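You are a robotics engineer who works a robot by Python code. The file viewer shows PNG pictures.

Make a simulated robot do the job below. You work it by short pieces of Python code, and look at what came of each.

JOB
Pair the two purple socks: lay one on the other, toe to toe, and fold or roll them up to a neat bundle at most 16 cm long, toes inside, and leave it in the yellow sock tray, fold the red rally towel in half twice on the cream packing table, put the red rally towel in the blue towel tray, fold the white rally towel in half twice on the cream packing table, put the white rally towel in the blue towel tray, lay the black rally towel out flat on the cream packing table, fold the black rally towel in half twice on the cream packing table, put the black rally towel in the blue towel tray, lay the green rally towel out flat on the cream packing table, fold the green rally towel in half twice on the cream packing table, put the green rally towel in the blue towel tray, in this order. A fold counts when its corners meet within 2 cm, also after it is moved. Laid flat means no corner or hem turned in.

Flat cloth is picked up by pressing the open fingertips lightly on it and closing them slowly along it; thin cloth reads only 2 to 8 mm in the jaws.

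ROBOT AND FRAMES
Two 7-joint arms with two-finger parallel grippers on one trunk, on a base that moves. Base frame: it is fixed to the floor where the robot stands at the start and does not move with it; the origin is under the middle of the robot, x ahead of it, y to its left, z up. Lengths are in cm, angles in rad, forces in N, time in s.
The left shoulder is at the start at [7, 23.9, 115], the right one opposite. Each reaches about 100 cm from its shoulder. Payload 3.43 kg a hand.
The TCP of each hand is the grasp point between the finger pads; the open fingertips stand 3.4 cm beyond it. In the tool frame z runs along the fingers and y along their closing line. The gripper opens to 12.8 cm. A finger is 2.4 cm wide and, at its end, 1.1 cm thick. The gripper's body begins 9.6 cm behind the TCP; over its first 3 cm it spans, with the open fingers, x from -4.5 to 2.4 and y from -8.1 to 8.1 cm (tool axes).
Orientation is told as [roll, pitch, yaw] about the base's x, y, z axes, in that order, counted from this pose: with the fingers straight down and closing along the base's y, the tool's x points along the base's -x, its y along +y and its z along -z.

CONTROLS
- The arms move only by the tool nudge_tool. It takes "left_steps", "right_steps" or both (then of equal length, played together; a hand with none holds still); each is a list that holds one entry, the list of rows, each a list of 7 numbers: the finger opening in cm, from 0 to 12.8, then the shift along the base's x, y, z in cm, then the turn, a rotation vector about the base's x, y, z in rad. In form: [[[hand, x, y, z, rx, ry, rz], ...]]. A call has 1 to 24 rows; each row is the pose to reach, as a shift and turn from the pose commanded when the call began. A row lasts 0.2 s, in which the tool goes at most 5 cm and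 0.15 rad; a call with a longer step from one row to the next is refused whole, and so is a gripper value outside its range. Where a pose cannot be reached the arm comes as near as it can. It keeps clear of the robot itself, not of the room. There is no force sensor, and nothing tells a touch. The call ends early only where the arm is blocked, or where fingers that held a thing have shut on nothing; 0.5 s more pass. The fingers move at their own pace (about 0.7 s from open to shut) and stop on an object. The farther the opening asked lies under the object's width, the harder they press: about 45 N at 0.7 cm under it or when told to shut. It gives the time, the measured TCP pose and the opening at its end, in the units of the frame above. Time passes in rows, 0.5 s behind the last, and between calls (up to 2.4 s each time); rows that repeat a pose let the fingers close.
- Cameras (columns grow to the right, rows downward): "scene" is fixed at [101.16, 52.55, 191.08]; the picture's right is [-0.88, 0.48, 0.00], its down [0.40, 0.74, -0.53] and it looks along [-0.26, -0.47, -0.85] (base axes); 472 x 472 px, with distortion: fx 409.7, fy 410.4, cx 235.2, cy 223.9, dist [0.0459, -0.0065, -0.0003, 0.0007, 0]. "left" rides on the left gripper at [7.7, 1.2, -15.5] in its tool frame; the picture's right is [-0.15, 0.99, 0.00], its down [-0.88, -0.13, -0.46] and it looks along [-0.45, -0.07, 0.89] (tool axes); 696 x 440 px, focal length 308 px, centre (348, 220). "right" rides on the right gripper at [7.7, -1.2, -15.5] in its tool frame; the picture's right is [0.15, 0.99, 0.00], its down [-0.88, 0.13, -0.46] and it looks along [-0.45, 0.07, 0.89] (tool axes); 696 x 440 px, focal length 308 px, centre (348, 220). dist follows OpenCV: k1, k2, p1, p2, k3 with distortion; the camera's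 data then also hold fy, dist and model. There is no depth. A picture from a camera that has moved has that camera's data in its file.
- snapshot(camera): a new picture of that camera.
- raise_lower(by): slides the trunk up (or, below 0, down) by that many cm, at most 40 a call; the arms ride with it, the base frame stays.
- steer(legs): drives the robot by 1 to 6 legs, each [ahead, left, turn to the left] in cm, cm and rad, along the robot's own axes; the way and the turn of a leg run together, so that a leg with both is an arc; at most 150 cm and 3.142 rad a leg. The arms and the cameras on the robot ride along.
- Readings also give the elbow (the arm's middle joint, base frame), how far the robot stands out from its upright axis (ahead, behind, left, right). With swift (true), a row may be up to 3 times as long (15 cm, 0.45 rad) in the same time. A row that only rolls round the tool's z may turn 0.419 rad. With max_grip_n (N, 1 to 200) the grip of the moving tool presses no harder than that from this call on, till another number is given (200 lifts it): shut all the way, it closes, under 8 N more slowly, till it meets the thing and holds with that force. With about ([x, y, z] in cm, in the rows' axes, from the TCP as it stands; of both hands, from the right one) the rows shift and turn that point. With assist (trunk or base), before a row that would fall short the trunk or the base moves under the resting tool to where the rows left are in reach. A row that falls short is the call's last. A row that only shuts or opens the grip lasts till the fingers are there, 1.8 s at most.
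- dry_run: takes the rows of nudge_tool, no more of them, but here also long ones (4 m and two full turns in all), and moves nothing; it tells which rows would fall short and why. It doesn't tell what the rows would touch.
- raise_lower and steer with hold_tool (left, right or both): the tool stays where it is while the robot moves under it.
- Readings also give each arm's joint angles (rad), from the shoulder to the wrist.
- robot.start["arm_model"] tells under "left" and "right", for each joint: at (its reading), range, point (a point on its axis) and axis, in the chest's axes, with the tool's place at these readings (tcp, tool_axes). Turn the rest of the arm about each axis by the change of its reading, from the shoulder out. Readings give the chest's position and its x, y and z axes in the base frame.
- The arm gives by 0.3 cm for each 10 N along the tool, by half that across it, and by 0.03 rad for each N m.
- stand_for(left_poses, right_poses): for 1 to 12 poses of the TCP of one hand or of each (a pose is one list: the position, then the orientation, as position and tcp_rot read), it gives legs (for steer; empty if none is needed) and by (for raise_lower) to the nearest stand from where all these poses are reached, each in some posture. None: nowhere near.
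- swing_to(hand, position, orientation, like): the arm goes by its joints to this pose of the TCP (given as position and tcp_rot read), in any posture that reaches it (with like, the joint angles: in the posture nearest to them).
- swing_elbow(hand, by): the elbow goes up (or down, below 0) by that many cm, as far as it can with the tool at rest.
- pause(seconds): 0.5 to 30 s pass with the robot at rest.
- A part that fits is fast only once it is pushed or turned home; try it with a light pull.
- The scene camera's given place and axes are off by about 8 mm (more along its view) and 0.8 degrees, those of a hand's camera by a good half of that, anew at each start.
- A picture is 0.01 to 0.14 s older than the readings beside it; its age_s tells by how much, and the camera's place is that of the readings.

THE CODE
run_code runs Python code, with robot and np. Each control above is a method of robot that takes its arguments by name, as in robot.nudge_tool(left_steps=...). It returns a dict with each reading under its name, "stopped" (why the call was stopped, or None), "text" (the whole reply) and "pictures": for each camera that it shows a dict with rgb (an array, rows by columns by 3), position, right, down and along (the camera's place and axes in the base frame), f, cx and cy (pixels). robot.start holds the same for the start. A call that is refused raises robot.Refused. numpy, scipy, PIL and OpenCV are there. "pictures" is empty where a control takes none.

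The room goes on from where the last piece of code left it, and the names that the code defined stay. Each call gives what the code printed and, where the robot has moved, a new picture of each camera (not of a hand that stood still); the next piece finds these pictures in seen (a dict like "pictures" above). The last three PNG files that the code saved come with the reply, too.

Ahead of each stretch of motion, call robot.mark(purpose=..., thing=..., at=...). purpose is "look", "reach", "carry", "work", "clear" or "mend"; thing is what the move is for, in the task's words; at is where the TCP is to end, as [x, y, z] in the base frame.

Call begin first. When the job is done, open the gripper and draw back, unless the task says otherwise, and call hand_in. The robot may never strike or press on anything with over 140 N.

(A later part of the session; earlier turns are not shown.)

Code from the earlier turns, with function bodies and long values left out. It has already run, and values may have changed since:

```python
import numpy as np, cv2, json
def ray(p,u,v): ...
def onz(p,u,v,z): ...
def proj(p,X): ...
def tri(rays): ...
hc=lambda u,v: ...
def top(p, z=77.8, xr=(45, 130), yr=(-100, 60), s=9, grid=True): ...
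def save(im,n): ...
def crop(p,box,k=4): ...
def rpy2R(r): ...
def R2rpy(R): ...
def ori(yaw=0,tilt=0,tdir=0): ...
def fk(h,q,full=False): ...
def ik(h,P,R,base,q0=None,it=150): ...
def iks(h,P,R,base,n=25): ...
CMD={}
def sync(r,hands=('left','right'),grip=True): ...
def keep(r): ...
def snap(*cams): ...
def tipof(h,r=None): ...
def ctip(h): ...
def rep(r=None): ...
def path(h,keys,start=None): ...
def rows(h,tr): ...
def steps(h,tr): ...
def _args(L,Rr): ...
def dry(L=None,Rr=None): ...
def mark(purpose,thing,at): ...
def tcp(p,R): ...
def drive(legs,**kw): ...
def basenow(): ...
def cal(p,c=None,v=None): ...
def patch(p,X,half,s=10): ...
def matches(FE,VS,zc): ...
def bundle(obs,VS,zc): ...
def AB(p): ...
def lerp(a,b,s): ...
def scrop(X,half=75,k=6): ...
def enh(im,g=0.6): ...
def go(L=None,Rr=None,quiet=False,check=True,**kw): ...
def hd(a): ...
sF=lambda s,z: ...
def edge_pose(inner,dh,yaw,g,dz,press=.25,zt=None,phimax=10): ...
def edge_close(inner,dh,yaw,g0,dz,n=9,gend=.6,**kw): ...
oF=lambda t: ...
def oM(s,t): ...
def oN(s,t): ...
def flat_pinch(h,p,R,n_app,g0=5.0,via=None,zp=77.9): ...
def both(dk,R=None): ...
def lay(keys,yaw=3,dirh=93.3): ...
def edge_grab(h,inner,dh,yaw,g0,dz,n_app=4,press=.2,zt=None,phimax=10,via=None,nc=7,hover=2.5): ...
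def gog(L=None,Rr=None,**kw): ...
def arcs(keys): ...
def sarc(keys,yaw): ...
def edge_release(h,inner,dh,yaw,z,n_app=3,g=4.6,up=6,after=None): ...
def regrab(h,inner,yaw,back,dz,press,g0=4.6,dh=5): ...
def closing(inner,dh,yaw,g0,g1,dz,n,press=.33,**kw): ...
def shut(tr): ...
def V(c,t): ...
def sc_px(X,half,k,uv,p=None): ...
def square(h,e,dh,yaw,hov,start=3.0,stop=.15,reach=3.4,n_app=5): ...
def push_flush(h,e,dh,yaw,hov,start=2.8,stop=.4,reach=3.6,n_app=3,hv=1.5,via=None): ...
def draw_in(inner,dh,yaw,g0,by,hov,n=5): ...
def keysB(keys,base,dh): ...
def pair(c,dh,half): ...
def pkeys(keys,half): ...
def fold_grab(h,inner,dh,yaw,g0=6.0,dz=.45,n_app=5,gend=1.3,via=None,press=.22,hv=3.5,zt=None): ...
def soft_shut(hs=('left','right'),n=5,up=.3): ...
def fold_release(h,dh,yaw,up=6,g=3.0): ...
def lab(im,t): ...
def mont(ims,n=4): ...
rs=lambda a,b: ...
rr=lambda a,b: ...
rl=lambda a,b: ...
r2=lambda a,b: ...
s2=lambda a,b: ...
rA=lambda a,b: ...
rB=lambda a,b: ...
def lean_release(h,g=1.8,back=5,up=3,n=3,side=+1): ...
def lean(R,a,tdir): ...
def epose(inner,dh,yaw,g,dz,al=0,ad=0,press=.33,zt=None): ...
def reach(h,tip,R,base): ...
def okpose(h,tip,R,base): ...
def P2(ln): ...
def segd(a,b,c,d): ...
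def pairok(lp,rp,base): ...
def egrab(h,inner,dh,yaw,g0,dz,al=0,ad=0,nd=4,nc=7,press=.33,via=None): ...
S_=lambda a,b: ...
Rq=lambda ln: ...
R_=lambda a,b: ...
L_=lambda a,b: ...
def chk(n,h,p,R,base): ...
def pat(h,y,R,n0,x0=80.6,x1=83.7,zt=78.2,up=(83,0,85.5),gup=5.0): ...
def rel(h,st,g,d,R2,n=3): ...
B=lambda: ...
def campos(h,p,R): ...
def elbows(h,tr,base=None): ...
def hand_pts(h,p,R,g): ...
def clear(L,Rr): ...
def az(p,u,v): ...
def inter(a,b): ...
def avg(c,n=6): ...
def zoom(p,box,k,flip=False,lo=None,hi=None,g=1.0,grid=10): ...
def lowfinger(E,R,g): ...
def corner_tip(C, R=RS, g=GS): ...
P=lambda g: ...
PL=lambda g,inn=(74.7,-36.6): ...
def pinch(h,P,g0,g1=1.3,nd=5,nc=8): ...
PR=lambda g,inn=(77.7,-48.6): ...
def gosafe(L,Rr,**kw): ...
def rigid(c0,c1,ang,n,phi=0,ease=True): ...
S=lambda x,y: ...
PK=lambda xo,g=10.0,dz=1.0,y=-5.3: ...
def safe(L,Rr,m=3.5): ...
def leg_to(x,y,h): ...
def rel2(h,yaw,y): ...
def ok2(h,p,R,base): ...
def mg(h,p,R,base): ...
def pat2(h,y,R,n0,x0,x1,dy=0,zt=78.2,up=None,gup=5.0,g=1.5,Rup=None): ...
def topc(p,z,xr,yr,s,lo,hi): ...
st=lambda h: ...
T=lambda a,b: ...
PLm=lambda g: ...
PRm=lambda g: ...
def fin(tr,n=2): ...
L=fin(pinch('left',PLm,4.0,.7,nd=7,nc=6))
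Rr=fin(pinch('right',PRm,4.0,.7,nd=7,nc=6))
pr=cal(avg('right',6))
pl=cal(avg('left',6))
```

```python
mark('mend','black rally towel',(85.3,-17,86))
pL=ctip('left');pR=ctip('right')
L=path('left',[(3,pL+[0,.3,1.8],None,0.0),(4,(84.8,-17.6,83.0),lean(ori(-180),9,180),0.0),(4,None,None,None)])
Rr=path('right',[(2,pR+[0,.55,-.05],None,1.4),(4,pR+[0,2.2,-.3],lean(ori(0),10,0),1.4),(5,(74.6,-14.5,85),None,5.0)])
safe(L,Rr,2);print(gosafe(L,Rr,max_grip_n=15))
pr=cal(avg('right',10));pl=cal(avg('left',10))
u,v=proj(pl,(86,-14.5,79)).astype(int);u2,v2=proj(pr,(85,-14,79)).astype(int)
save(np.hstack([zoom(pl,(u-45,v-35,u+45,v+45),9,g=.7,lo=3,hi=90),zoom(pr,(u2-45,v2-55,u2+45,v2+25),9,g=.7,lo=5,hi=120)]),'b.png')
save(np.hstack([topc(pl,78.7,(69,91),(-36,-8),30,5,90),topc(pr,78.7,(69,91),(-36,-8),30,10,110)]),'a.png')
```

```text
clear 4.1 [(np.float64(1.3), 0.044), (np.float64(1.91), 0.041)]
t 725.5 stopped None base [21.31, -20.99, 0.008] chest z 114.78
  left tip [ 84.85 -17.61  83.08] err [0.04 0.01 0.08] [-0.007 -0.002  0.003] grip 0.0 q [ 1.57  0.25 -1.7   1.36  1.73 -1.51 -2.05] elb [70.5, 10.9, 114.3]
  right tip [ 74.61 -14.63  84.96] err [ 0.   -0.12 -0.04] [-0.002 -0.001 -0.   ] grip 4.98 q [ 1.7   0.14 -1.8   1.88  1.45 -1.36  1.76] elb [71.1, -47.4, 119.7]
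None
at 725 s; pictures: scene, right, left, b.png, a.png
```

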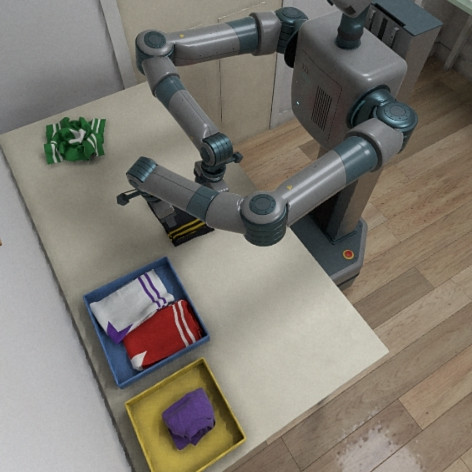

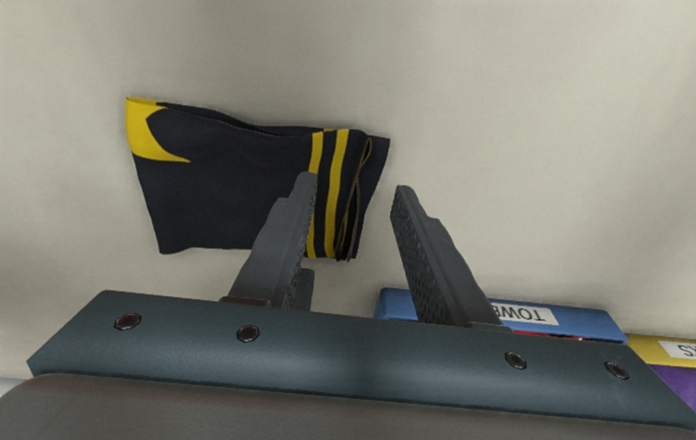

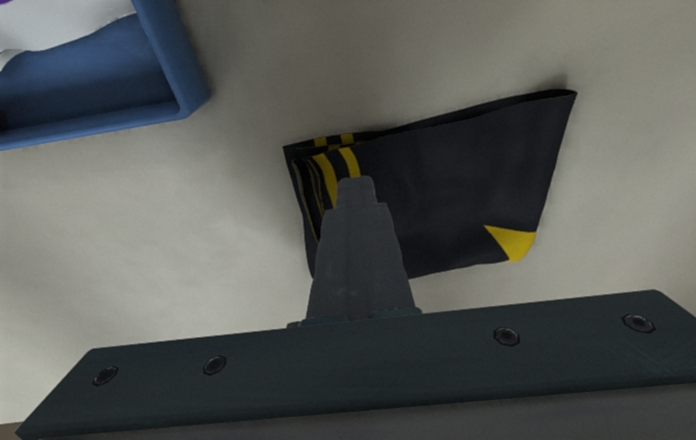

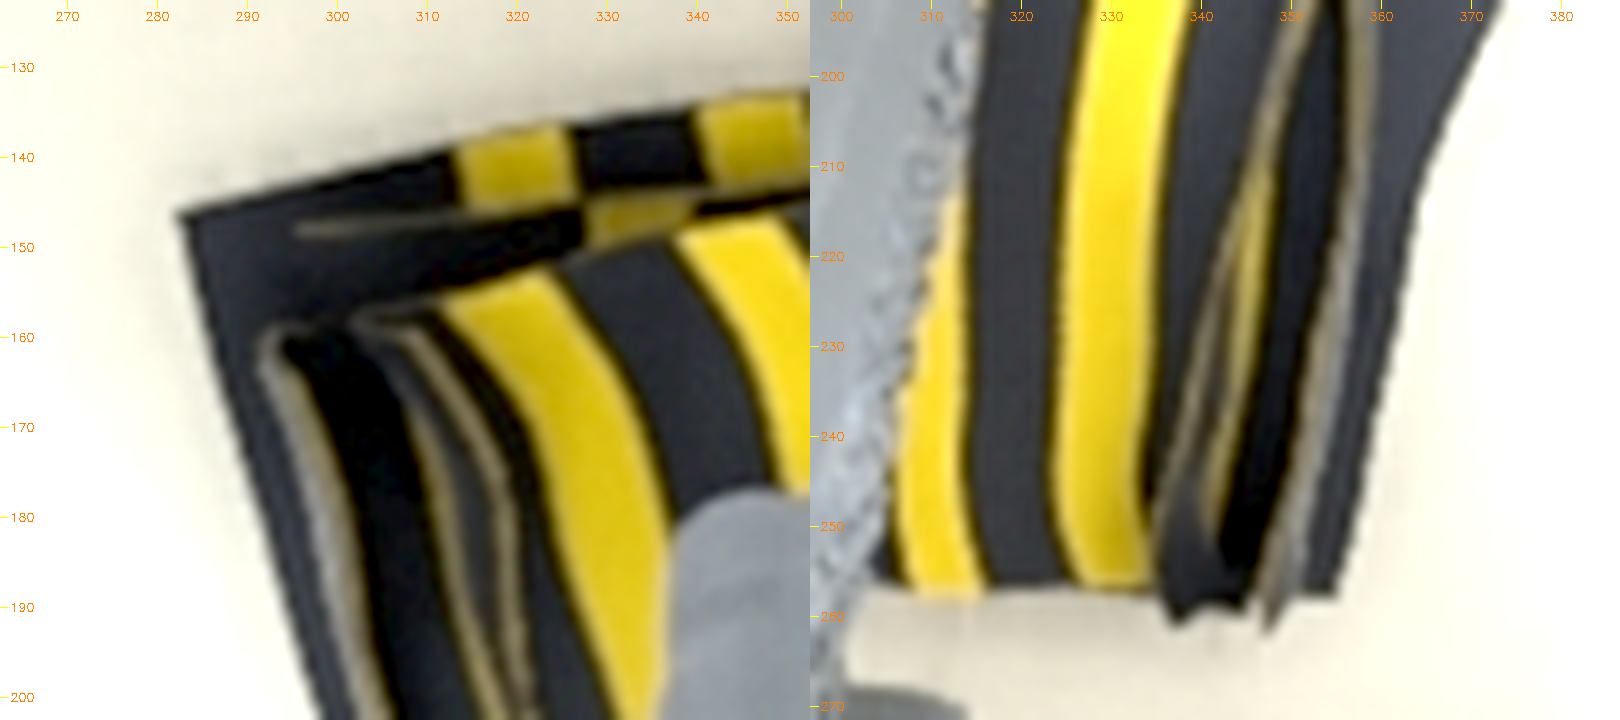

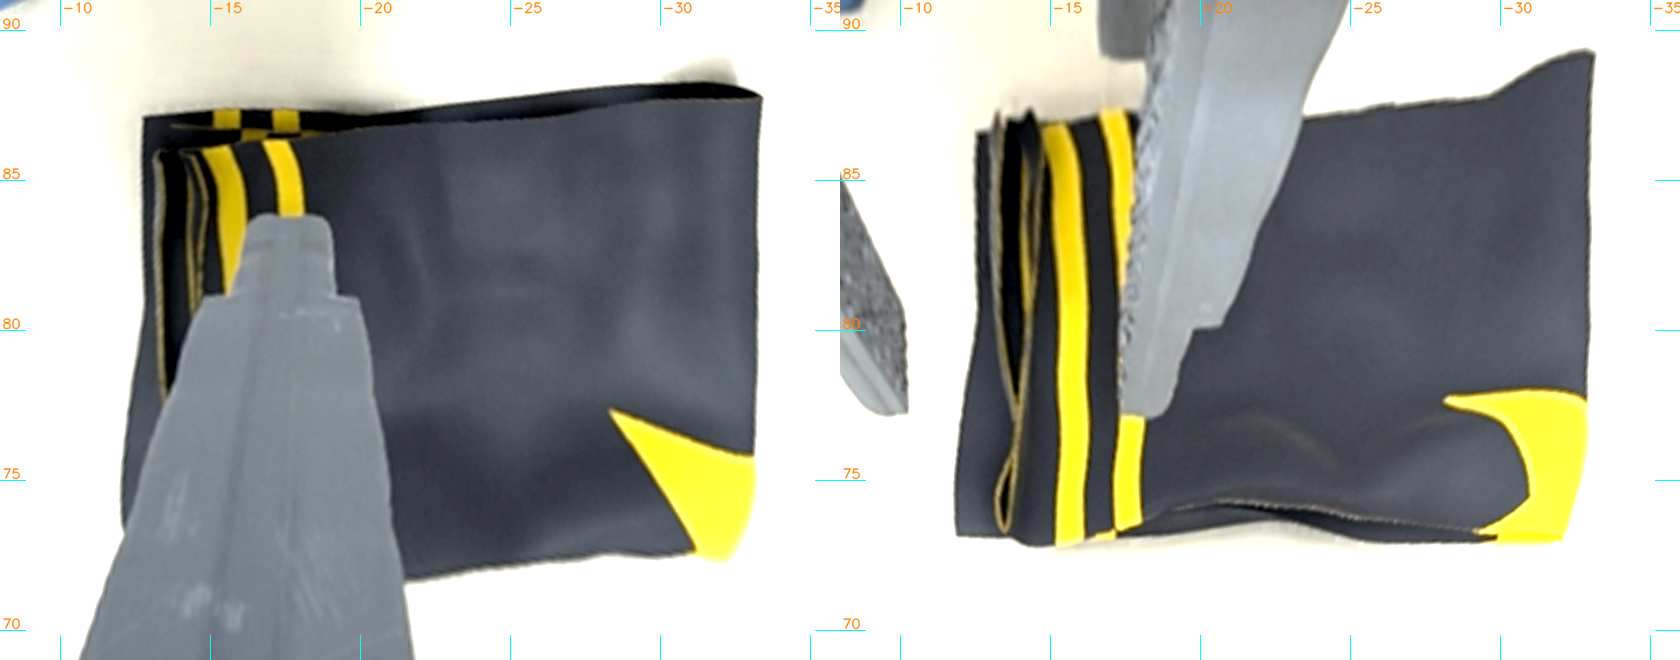

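```python
mark('mend','black rally towel',(84.7,-16.8,82.4))
PP=lambda yf,g=6.0:epose((84.2,yf-g),-90,-180,g,1.3,9,180,press=-.36)
p0,R0,_=PP(-12.2);p1,_,_=PP(-14.25)
L=path('left',[(5,p0+[0,0,2.6],R0,6.0),(3,p0,None,None),(5,p1,None,None)])
Rr=path('right',[(4,(75.6,-11.7,80.6),lean(ori(0),10,0),0.0),(3,(75.6,-11.7,78.22),None,None),(6,None,None,None)])
safe(L,Rr,2);print(gosafe(L,Rr,max_grip_n=15))
pr=cal(avg('right',10));pl=cal(avg('left',10))
u,v=proj(pl,(86,-15.5,79)).astype(int)
save(zoom(pl,(u-60,v-35,u+70,v+45),9,g=.7,lo=3,hi=90),'b.png')
save(np.hstack([topc(pl,78.7,(69,91),(-36,-8),30,5,90),topc(pr,78.7,(69,91),(-36,-8),30,10,110)]),'a.png')
```

```text
clear 3.9 [(np.float64(1.16), 0.035), (np.float64(1.67), 0)]
t 728.8 stopped None base [21.31, -20.99, 0.008] chest z 114.81
  left tip [ 84.18 -17.23  79.2 ] err [-0.02  0.03  0.01] [-0.003 -0.002  0.002] grip 6.0 q [ 1.47  0.36 -1.66  1.43  1.71 -1.36 -2.09] elb [69.2, 15.3, 110.5]
  right tip [ 75.62 -11.8   78.53] err [ 0.02 -0.09  0.31] [-0.002 -0.    -0.004] grip 0.0 q [ 1.61  0.06 -1.87  1.76  1.36 -1.3   1.76] elb [71.5, -44.1, 115.4]
None
at 729 s; pictures: scene, right, left, b.png, a.png
```

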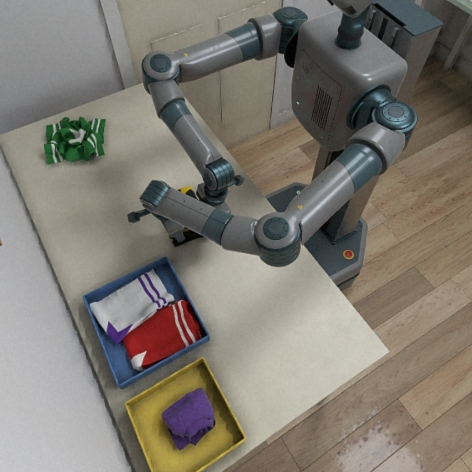

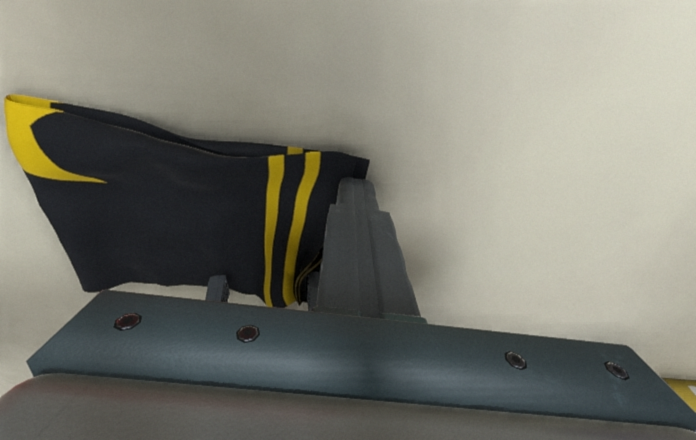

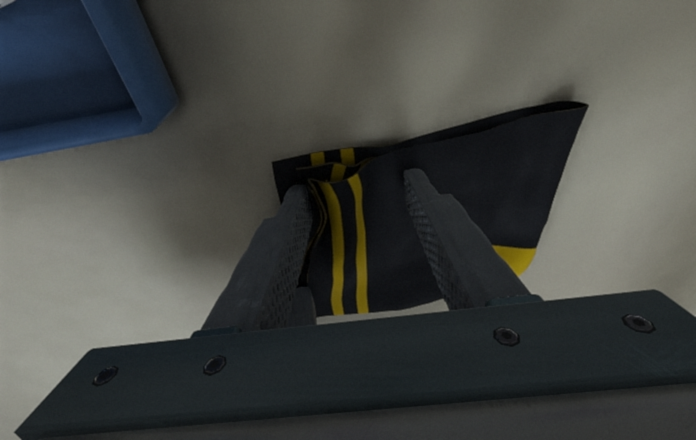

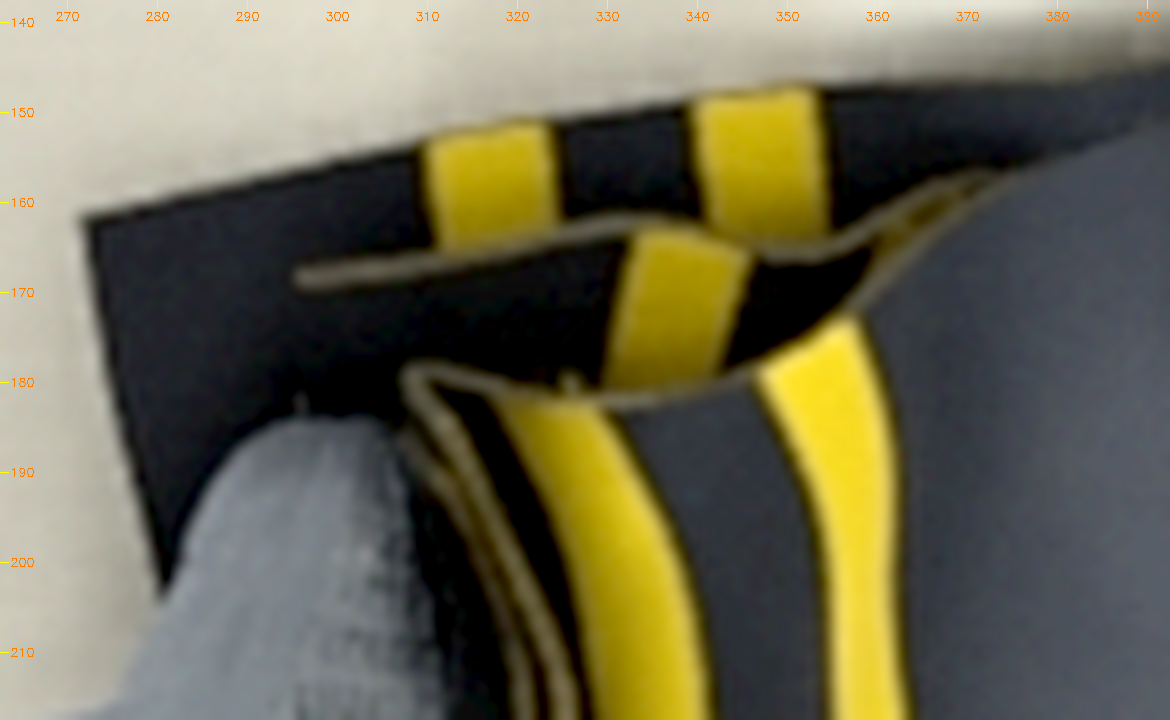

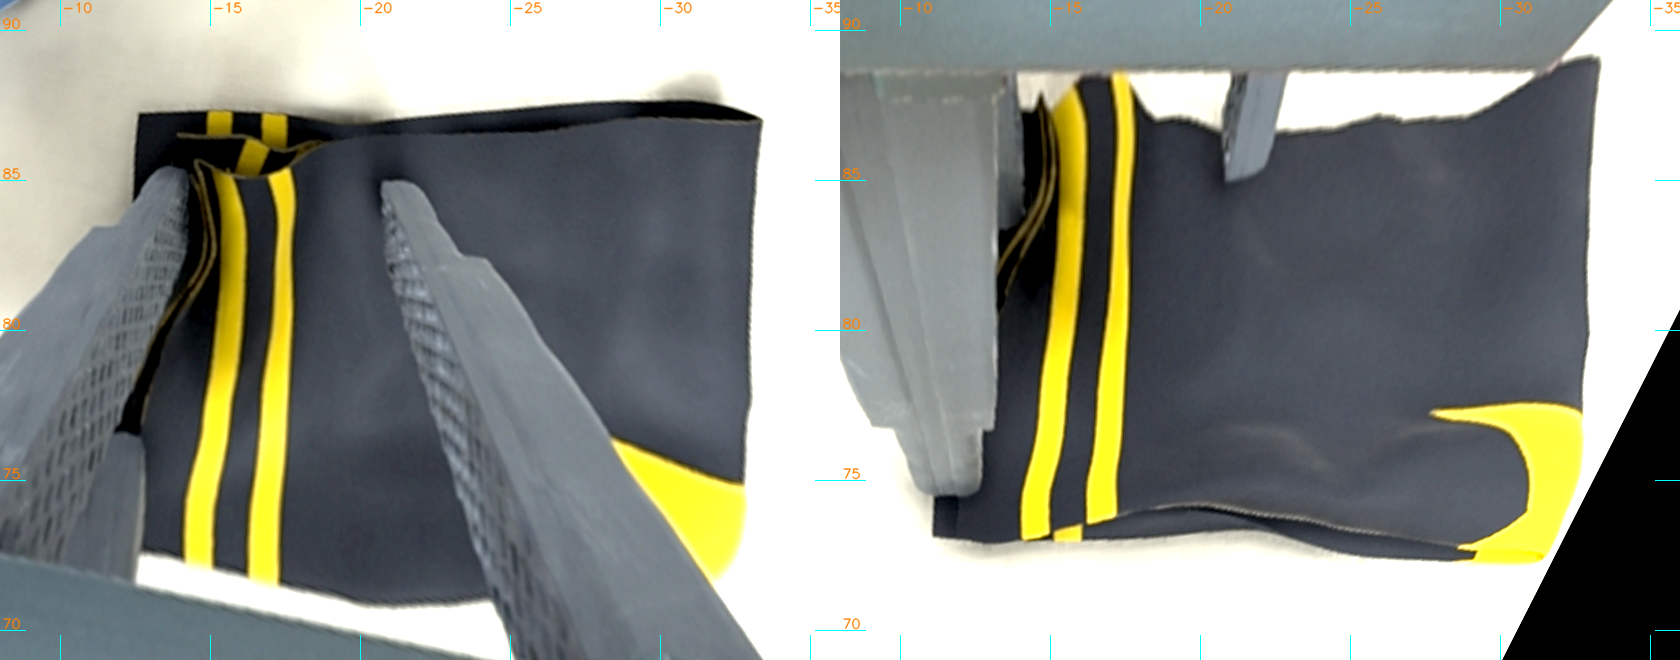

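```python
mark('mend','black rally towel',(84.7,-18,82))
PQ=lambda g,dz:epose((84.2,-14.25-g),-90,-180,g,dz,9,180,press=-.33)
a=PQ(6.0,.38);b=PQ(7.4,.38)
L=path('left',[(3,*a),(5,*b)])
safe(L,None,2);print(gosafe(L,None,quiet=True))
pl=cal(avg('left',6));u,v=proj(pl,(86,-15.5,79)).astype(int)
A0=zoom(pl,(u-60,v-35,u+70,v+45),7,g=.7,lo=3,hi=90)
mark('clear','black rally towel',(85.3,-18,86))
L=path('left',[(3,b[0]+[0,.25,2.0],None,7.4),(3,(84.9,-18,83.2),lean(ori(-180),9,180),4.5)])
Rr=path('right',[(3,(75.5,-11.5,81),None,0.3),(3,(74.6,-14,85),None,5.0)])
safe(L,Rr,2);print(gosafe(L,Rr))
pr=cal(avg('right',10));pl=cal(avg('left',10))
u,v=proj(pl,(86,-15.5,79)).astype(int)
save(np.vstack([A0,zoom(pl,(u-60,v-35,u+70,v+45),7,g=.7,lo=3,hi=90)]),'b.png')
save(np.hstack([topc(pl,78.7,(69,91),(-36,-8),30,5,90),topc(pr,78.7,(69,91),(-36,-8),30,10,110)]),'a.png')
```

```text
clear 3.9 [(np.float64(0.26), 0.04)]
None
clear 4.3 [(np.float64(0.99), 0.015), (np.float64(1.96), 0)]
t 733.2 stopped None base [21.31, -21.0, 0.008] chest z 114.71
  left tip [ 84.89 -18.09  83.21] err [-0.   -0.08  0.01] [-0.002  0.002 -0.   ] grip 5.61 q [ 1.57  0.24 -1.7   1.34  1.74 -1.52 -2.05] elb [70.6, 10.3, 114.3]
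  right tip [ 74.58 -14.12  84.95] err [-0.03 -0.11 -0.05] [-0.002 -0.003 -0.003] grip 5.01 q [ 1.71  0.13 -1.81  1.88  1.45 -1.36  1.77] elb [71.1, -46.9, 119.8]
None
at 734 s; pictures: scene, right, left, b.png, a.png
```

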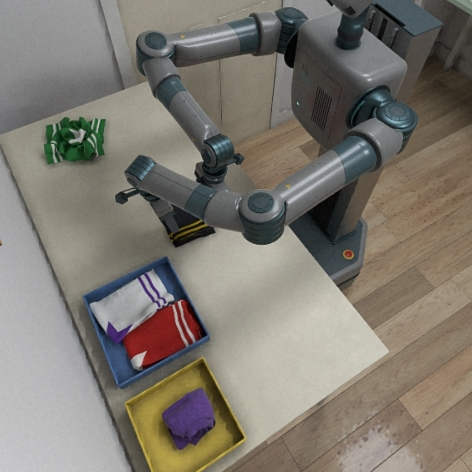

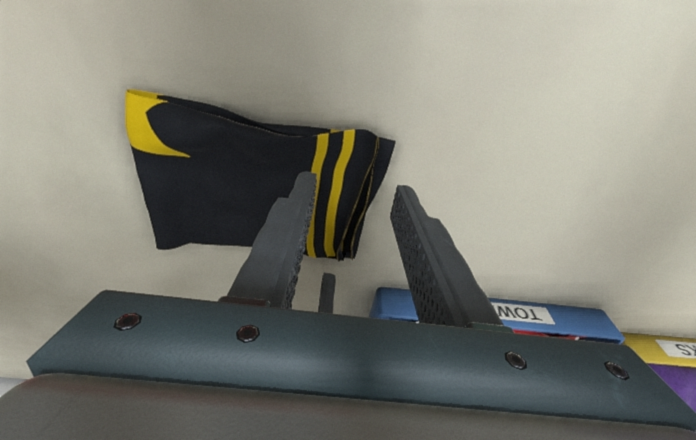

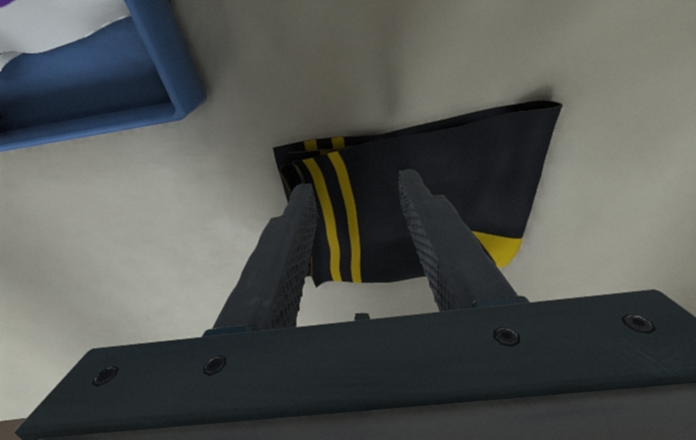

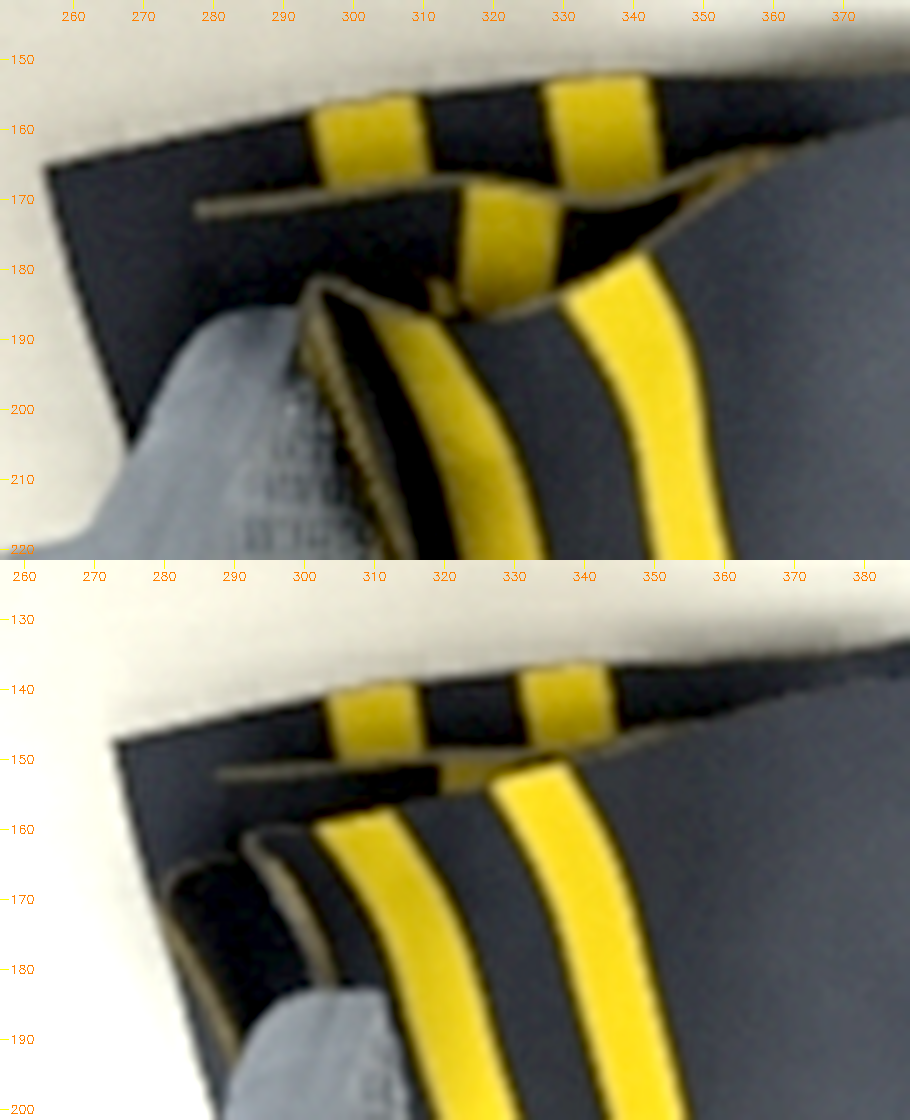

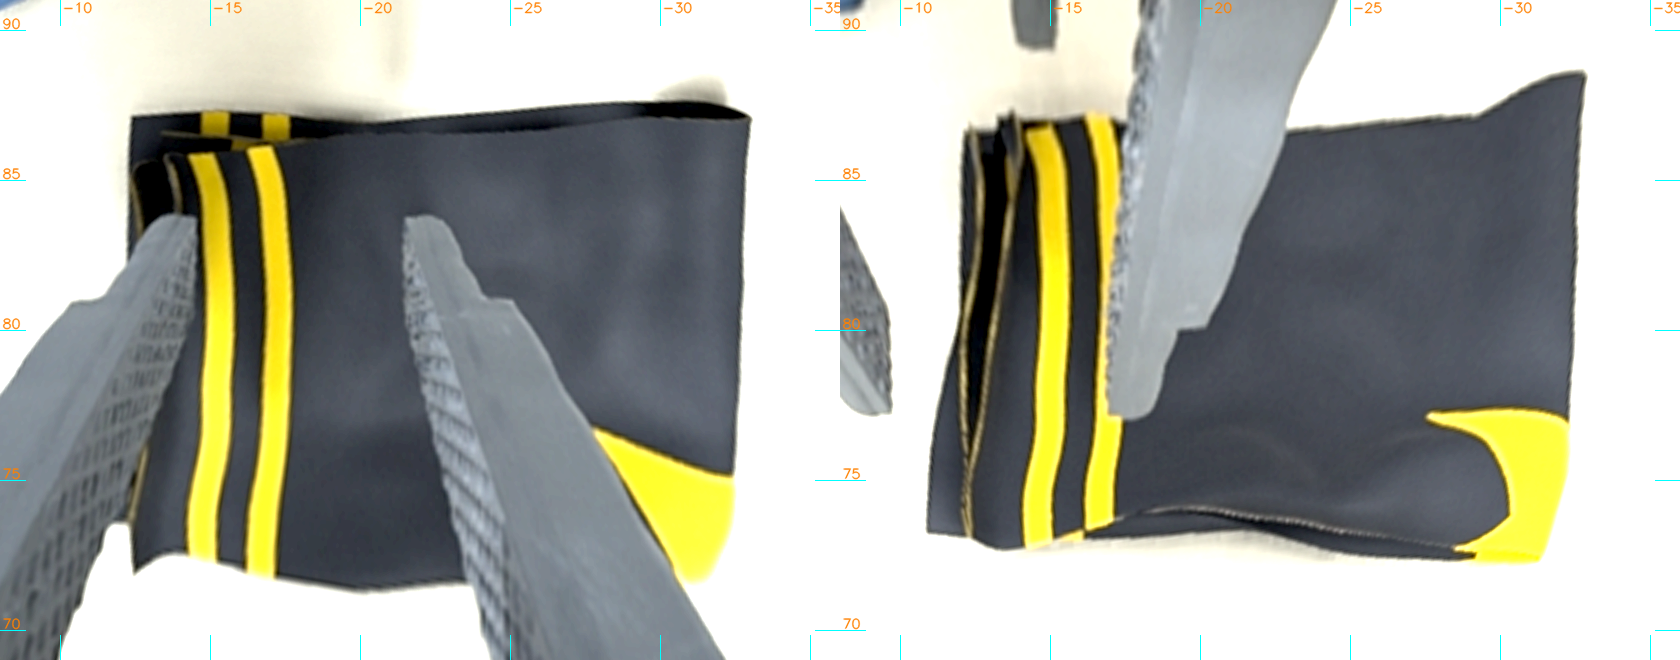

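```python
mark('mend','black rally towel',(84.8,-13.2,82.2))
def PG(yi,yo,zo=78.58,dz=.4,x=84.3): return epose((x,yi),-90,-180,yo-yi,dz,9,180,press=78-zo)
a=PG(-14.9,-11.6,78.5,.5)
L=path('left',[(4,a[0]+[0,0,1.8],a[1],a[2]),(3,*a)])+[PG(-14.9+1.3*s,-11.6-1.35*s,78.5+.05*s,.5-.2*s) for s in np.linspace(0,1,7)[1:]]
p,R,_=L[-1];L+=[(p+[0,-.1,0],R,0.0),(p+[0,-.1,.05],R,0.0)]
safe(L,None,2);print(gosafe(L,None,max_grip_n=15))
pr=cal(avg('right',8));pl=cal(avg('left',8))
save(np.hstack([zoom(pl,(310,130,410,220),8,g=.7,lo=3,hi=90),zoom(pr,(300,195,400,285),8,g=.7,lo=5,hi=120)]),'b.png')
```

```text
clear 5.7 [(np.float64(2.0), 0.028)]
t 737.1 stopped None base [21.31, -20.99, 0.008] chest z 114.58
  left tip [ 84.31 -13.36  78.96] err [ 0.01  0.03 -0.01] [-0.005 -0.002  0.001] grip 0.24 q [ 1.48  0.43 -1.66  1.46  1.72 -1.36 -2.13] elb [68.2, 18.3, 110.5]
  right tip [ 74.59 -14.04  84.94] err [-0.02 -0.03 -0.06] [-0.002 -0.003 -0.003] grip 5.01 q [ 1.71  0.13 -1.81  1.87  1.46 -1.36  1.77] elb [71.1, -46.9, 119.8]
None
at 737 s; pictures: scene, left, b.png
```

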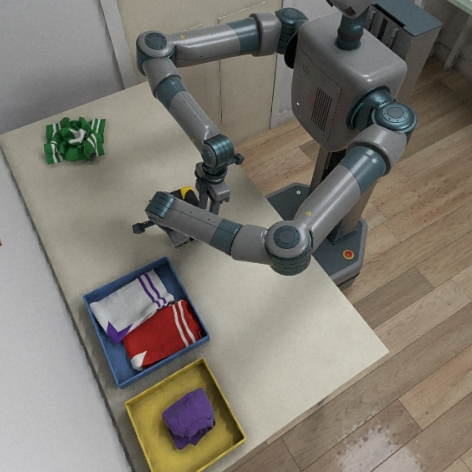

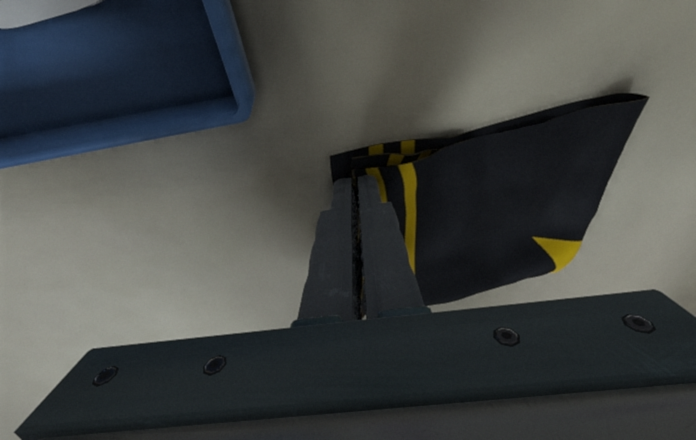

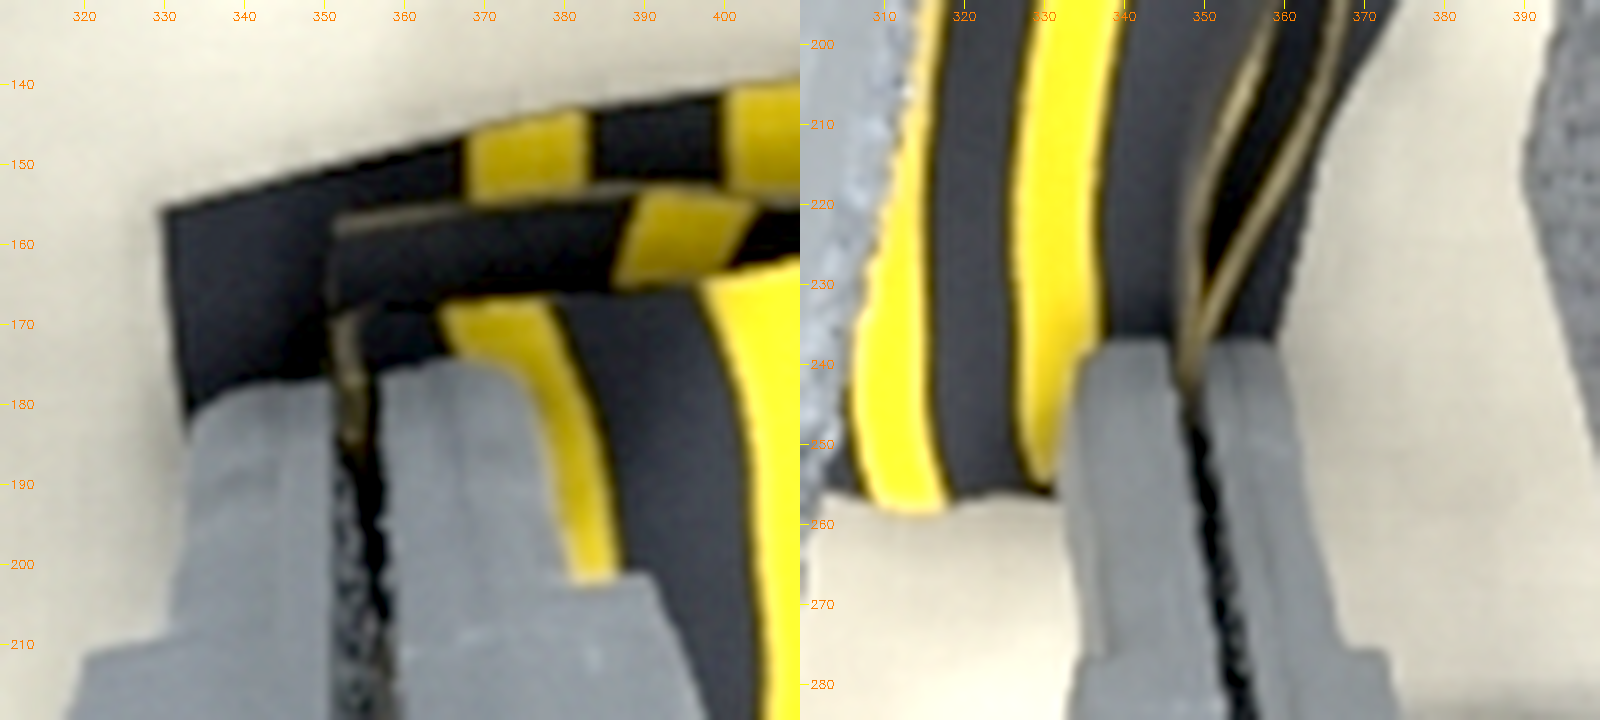

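```python
mark('mend','black rally towel',(85.1,-14.4,82.4))
pL=ctip('left');R=CMD['left'][1]
L=path('left',[(3,(84.0,-15,82),lean(R,6,-90),None),(4,(83.2,-20.5,85.3),lean(R,10,-90),None),(4,(84.1,-17.2,81.6),lean(R,12,-90),None),(4,(84.55,-14.55,79.15),lean(R,3,0)@np.eye(3) if False else lean(ori(-180,8,-90),9,180),None)])
Rr=path('right',[(4,(72.3,-14.5,85),None,None),(11,None,None,None)])
safe(L,Rr,2);print(gosafe(L,Rr,max_grip_n=15))
pr=cal(avg('right',8));pl=cal(avg('left',8))
save(np.hstack([zoom(pl,(300,125,420,225),7,g=.7,lo=3,hi=90),zoom(pr,(290,190,410,290),7,g=.7,lo=5,hi=120)]),'b.png')
save(np.hstack([topc(pl,78.7,(69,91),(-36,-8),30,5,90),topc(pr,78.7,(69,91),(-36,-8),30,10,110)]),'a.png')
```

```text
clear 6.5 [(np.float64(2.09), 0.06), (np.float64(0.79), 0)]
t 740.7 stopped None base [21.31, -20.99, 0.008] chest z 114.76
  left tip [ 84.53 -14.49  79.15] err [-0.03  0.07 -0.01] [-0.001 -0.     0.004] grip 0.27 q [ 1.48  0.39 -1.67  1.44  1.71 -1.38 -2.11] elb [68.8, 16.6, 110.9]
  right tip [ 72.3  -14.56  84.97] err [-0.01 -0.05 -0.03] [-0.002 -0.003 -0.003] grip 5.01 q [ 1.71  0.14 -1.8   1.95  1.44 -1.37  1.84] elb [71.1, -47.1, 120.0]
None
at 741 s; pictures: scene, right, left, b.png, a.png
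```

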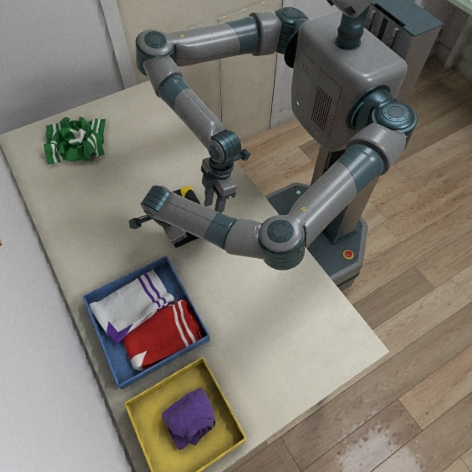

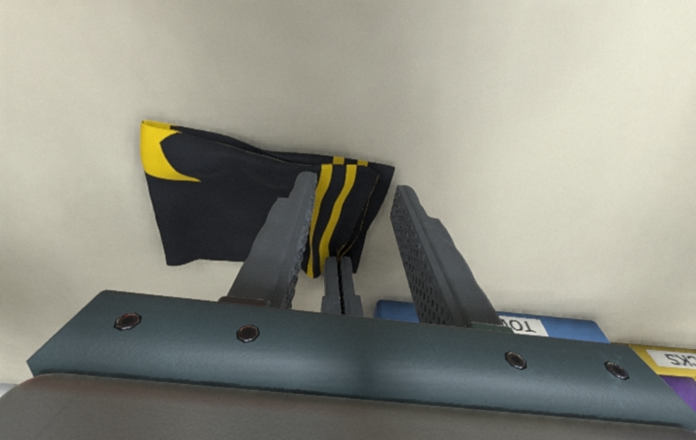

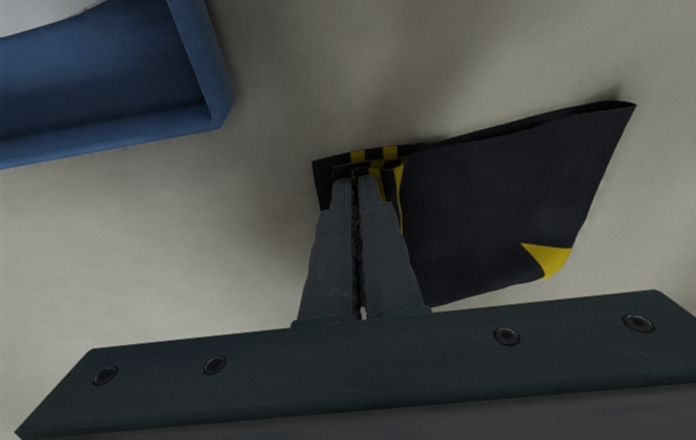

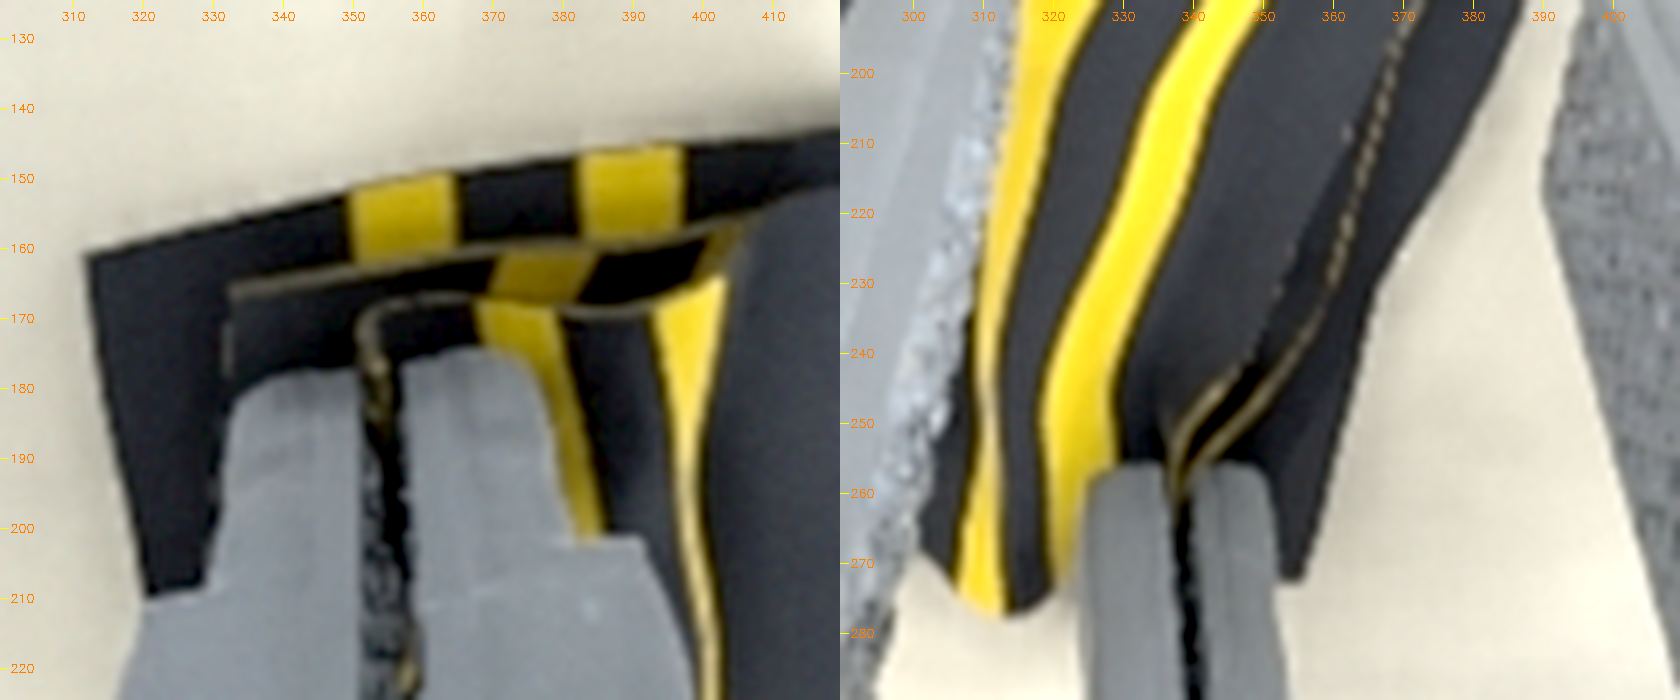

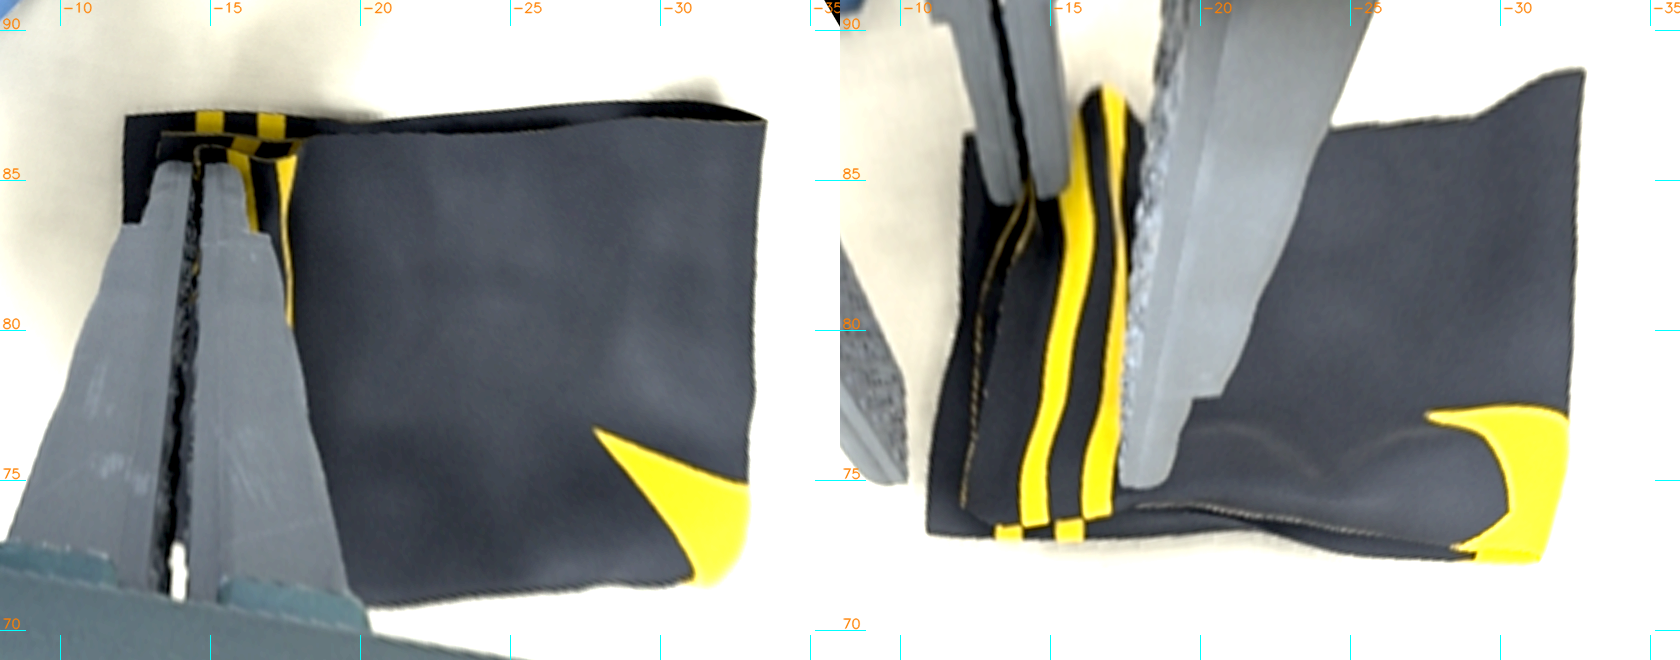

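```python
mark('mend','black rally towel',(85.1,-20.8,82.2))
a=PG(-15.0,-14.35,78.48,.22,84.55)
L=path('left',[(2,*a)])+[PG(-14.35-g,-14.35,78.48,.2,84.55) for g in np.linspace(.65,12.6,16)[1:]]
safe(L,None,2);print(gosafe(L,None,max_grip_n=15))
pr=cal(avg('right',6));pl=cal(avg('left',6))
u,v=proj(pl,(86,-15.5,79)).astype(int)
save(zoom(pl,(u-60,v-35,u+70,v+45),7,g=.7,lo=3,hi=90),'b.png')
save(np.hstack([topc(pl,78.7,(69,91),(-36,-8),30,5,90),topc(pr,78.7,(69,91),(-36,-8),30,10,110)]),'a.png')
```

```text
clear 8.6 [(np.float64(0.56), 0.047)]
t 744.6 stopped None base [21.31, -20.99, 0.008] chest z 114.79
  left tip [ 84.55 -20.63  78.77] err [-0.    0.04  0.06] [-0.006 -0.    -0.001] grip 12.6 q [ 1.5   0.19 -1.71  1.3   1.69 -1.46 -2.05] elb [70.7, 8.3, 111.4]
  right tip [ 72.31 -14.61  84.97] err [ 0.   -0.1  -0.03] [-0.002 -0.003 -0.003] grip 5.01 q [ 1.71  0.14 -1.81  1.95  1.44 -1.37  1.84] elb [71.1, -47.1, 120.0]
None
at 745 s; pictures: scene, left, b.png, a.png
```

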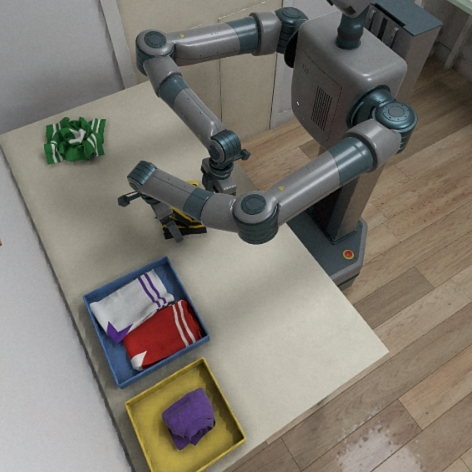

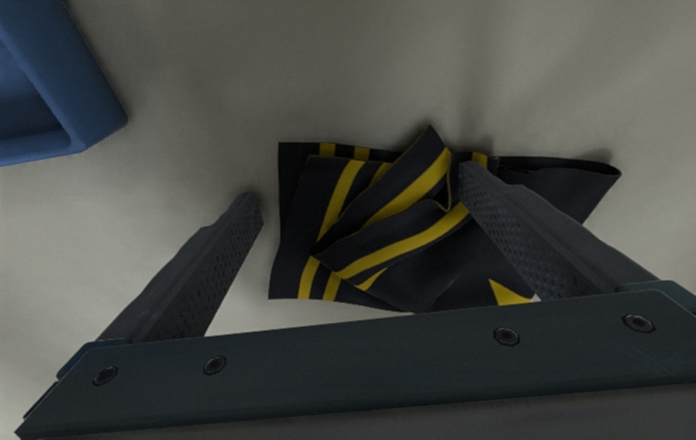

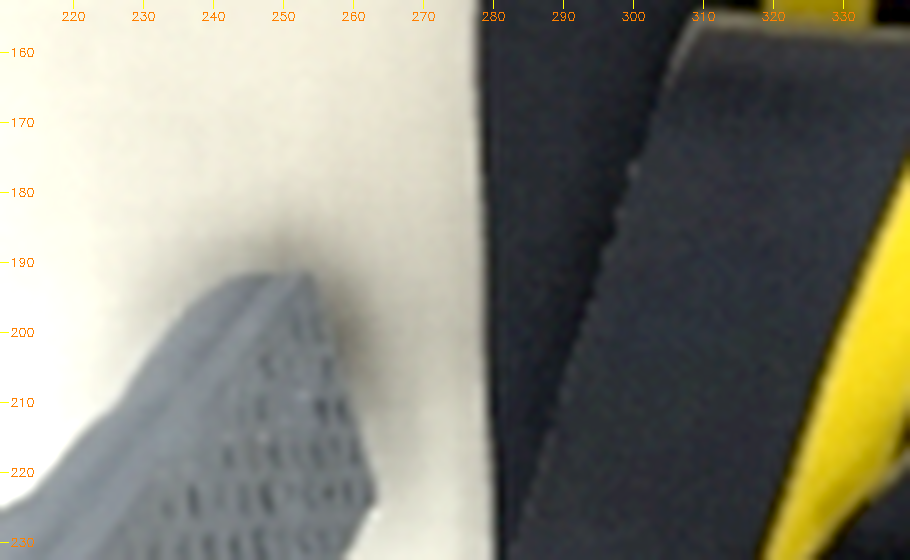

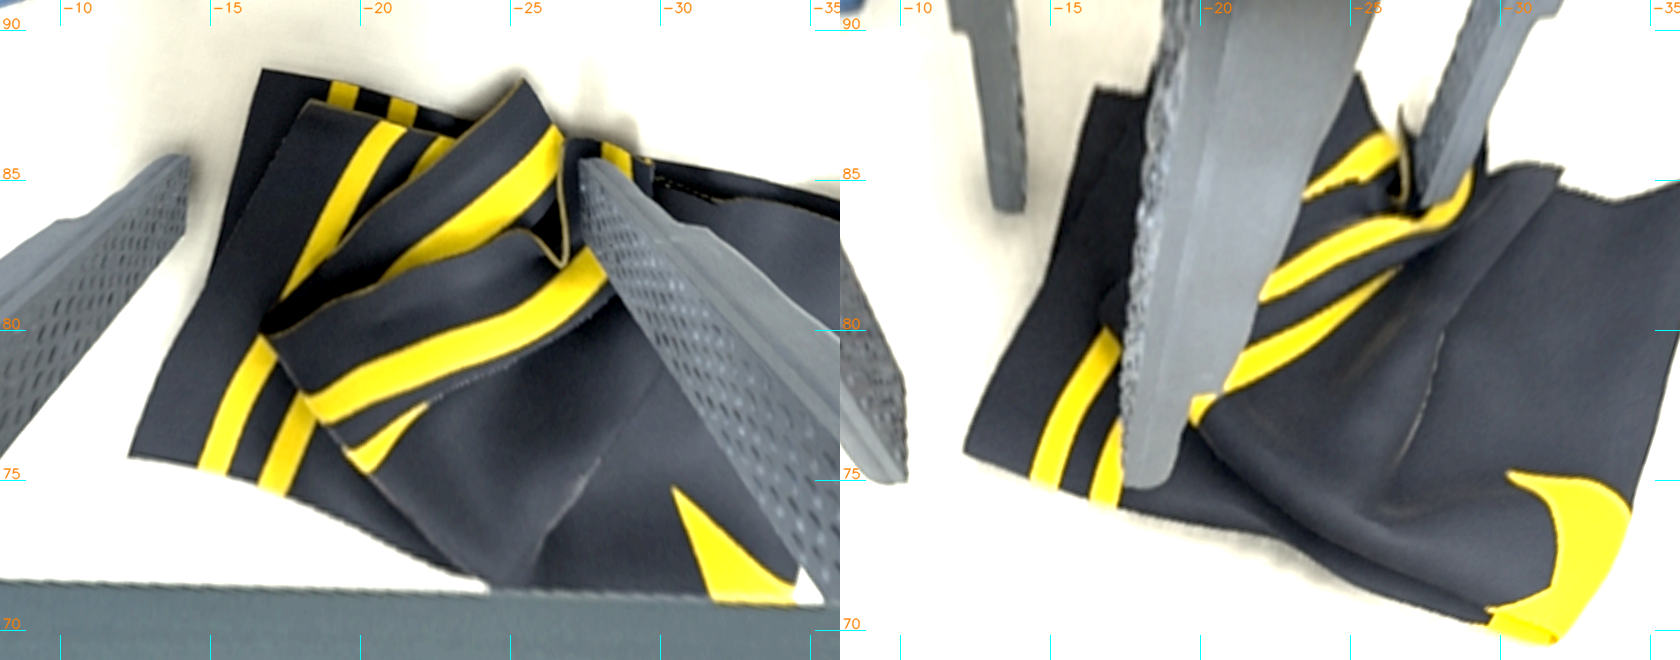

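```python
mark('mend','black rally towel',(86.6,-16.8,82))
def PH(inn,g,rot,zi=78.5,dz=-.15):
    # inner (-y) finger face at inn, hand turned by rot deg; the inner fingertip is the low one
    dh=-90+rot;d=hd(dh);phi=np.degrees(np.arctan(-dz/(g+1.1)))
    c=np.array([*(np.array(inn)-d*g/2),zi+(g/2+.55)*np.sin(np.radians(phi))+.8*np.sin(np.radians(9))])
    return c,lean(ori(-180+rot,phi,dh+180),9,180+rot),g
s0_=np.array([84.55,-26.95]);s1_=np.array([85.55,-19.9])
L=path('left',[(2,*PH(s0_,12.6,0))])+[PH(s0_+(s1_-s0_)*s,12.6-6.8*s,-12*s) for s in np.linspace(0,1,13)[1:]]
safe(L,None,2);print(gosafe(L,None,max_grip_n=15))
pr=cal(avg('right',6));pl=cal(avg('left',6))
save(np.hstack([topc(pl,78.7,(66,92),(-38,-8),28,5,90),topc(pr,78.7,(66,92),(-38,-8),28,10,110)]),'a.png')
```

```text
clear 8.7 [(np.float64(0.35), 0.018)]
t 748.0 stopped None base [21.31, -20.99, 0.008] chest z 114.65
  left tip [ 86.18 -17.13  78.77] err [ 0.02 -0.05  0.07] [-0.005 -0.001 -0.002] grip 8.13 q [ 1.52  0.2  -1.74  1.27  1.68 -1.5  -2.31] elb [70.7, 8.8, 112.0]
  right tip [ 72.31 -14.6   84.97] err [ 0.   -0.09 -0.03] [-0.002 -0.003 -0.003] grip 5.01 q [ 1.71  0.14 -1.8   1.95  1.44 -1.37  1.84] elb [71.1, -47.1, 119.9]
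None
at 749 s; pictures: scene, left, a.png
```

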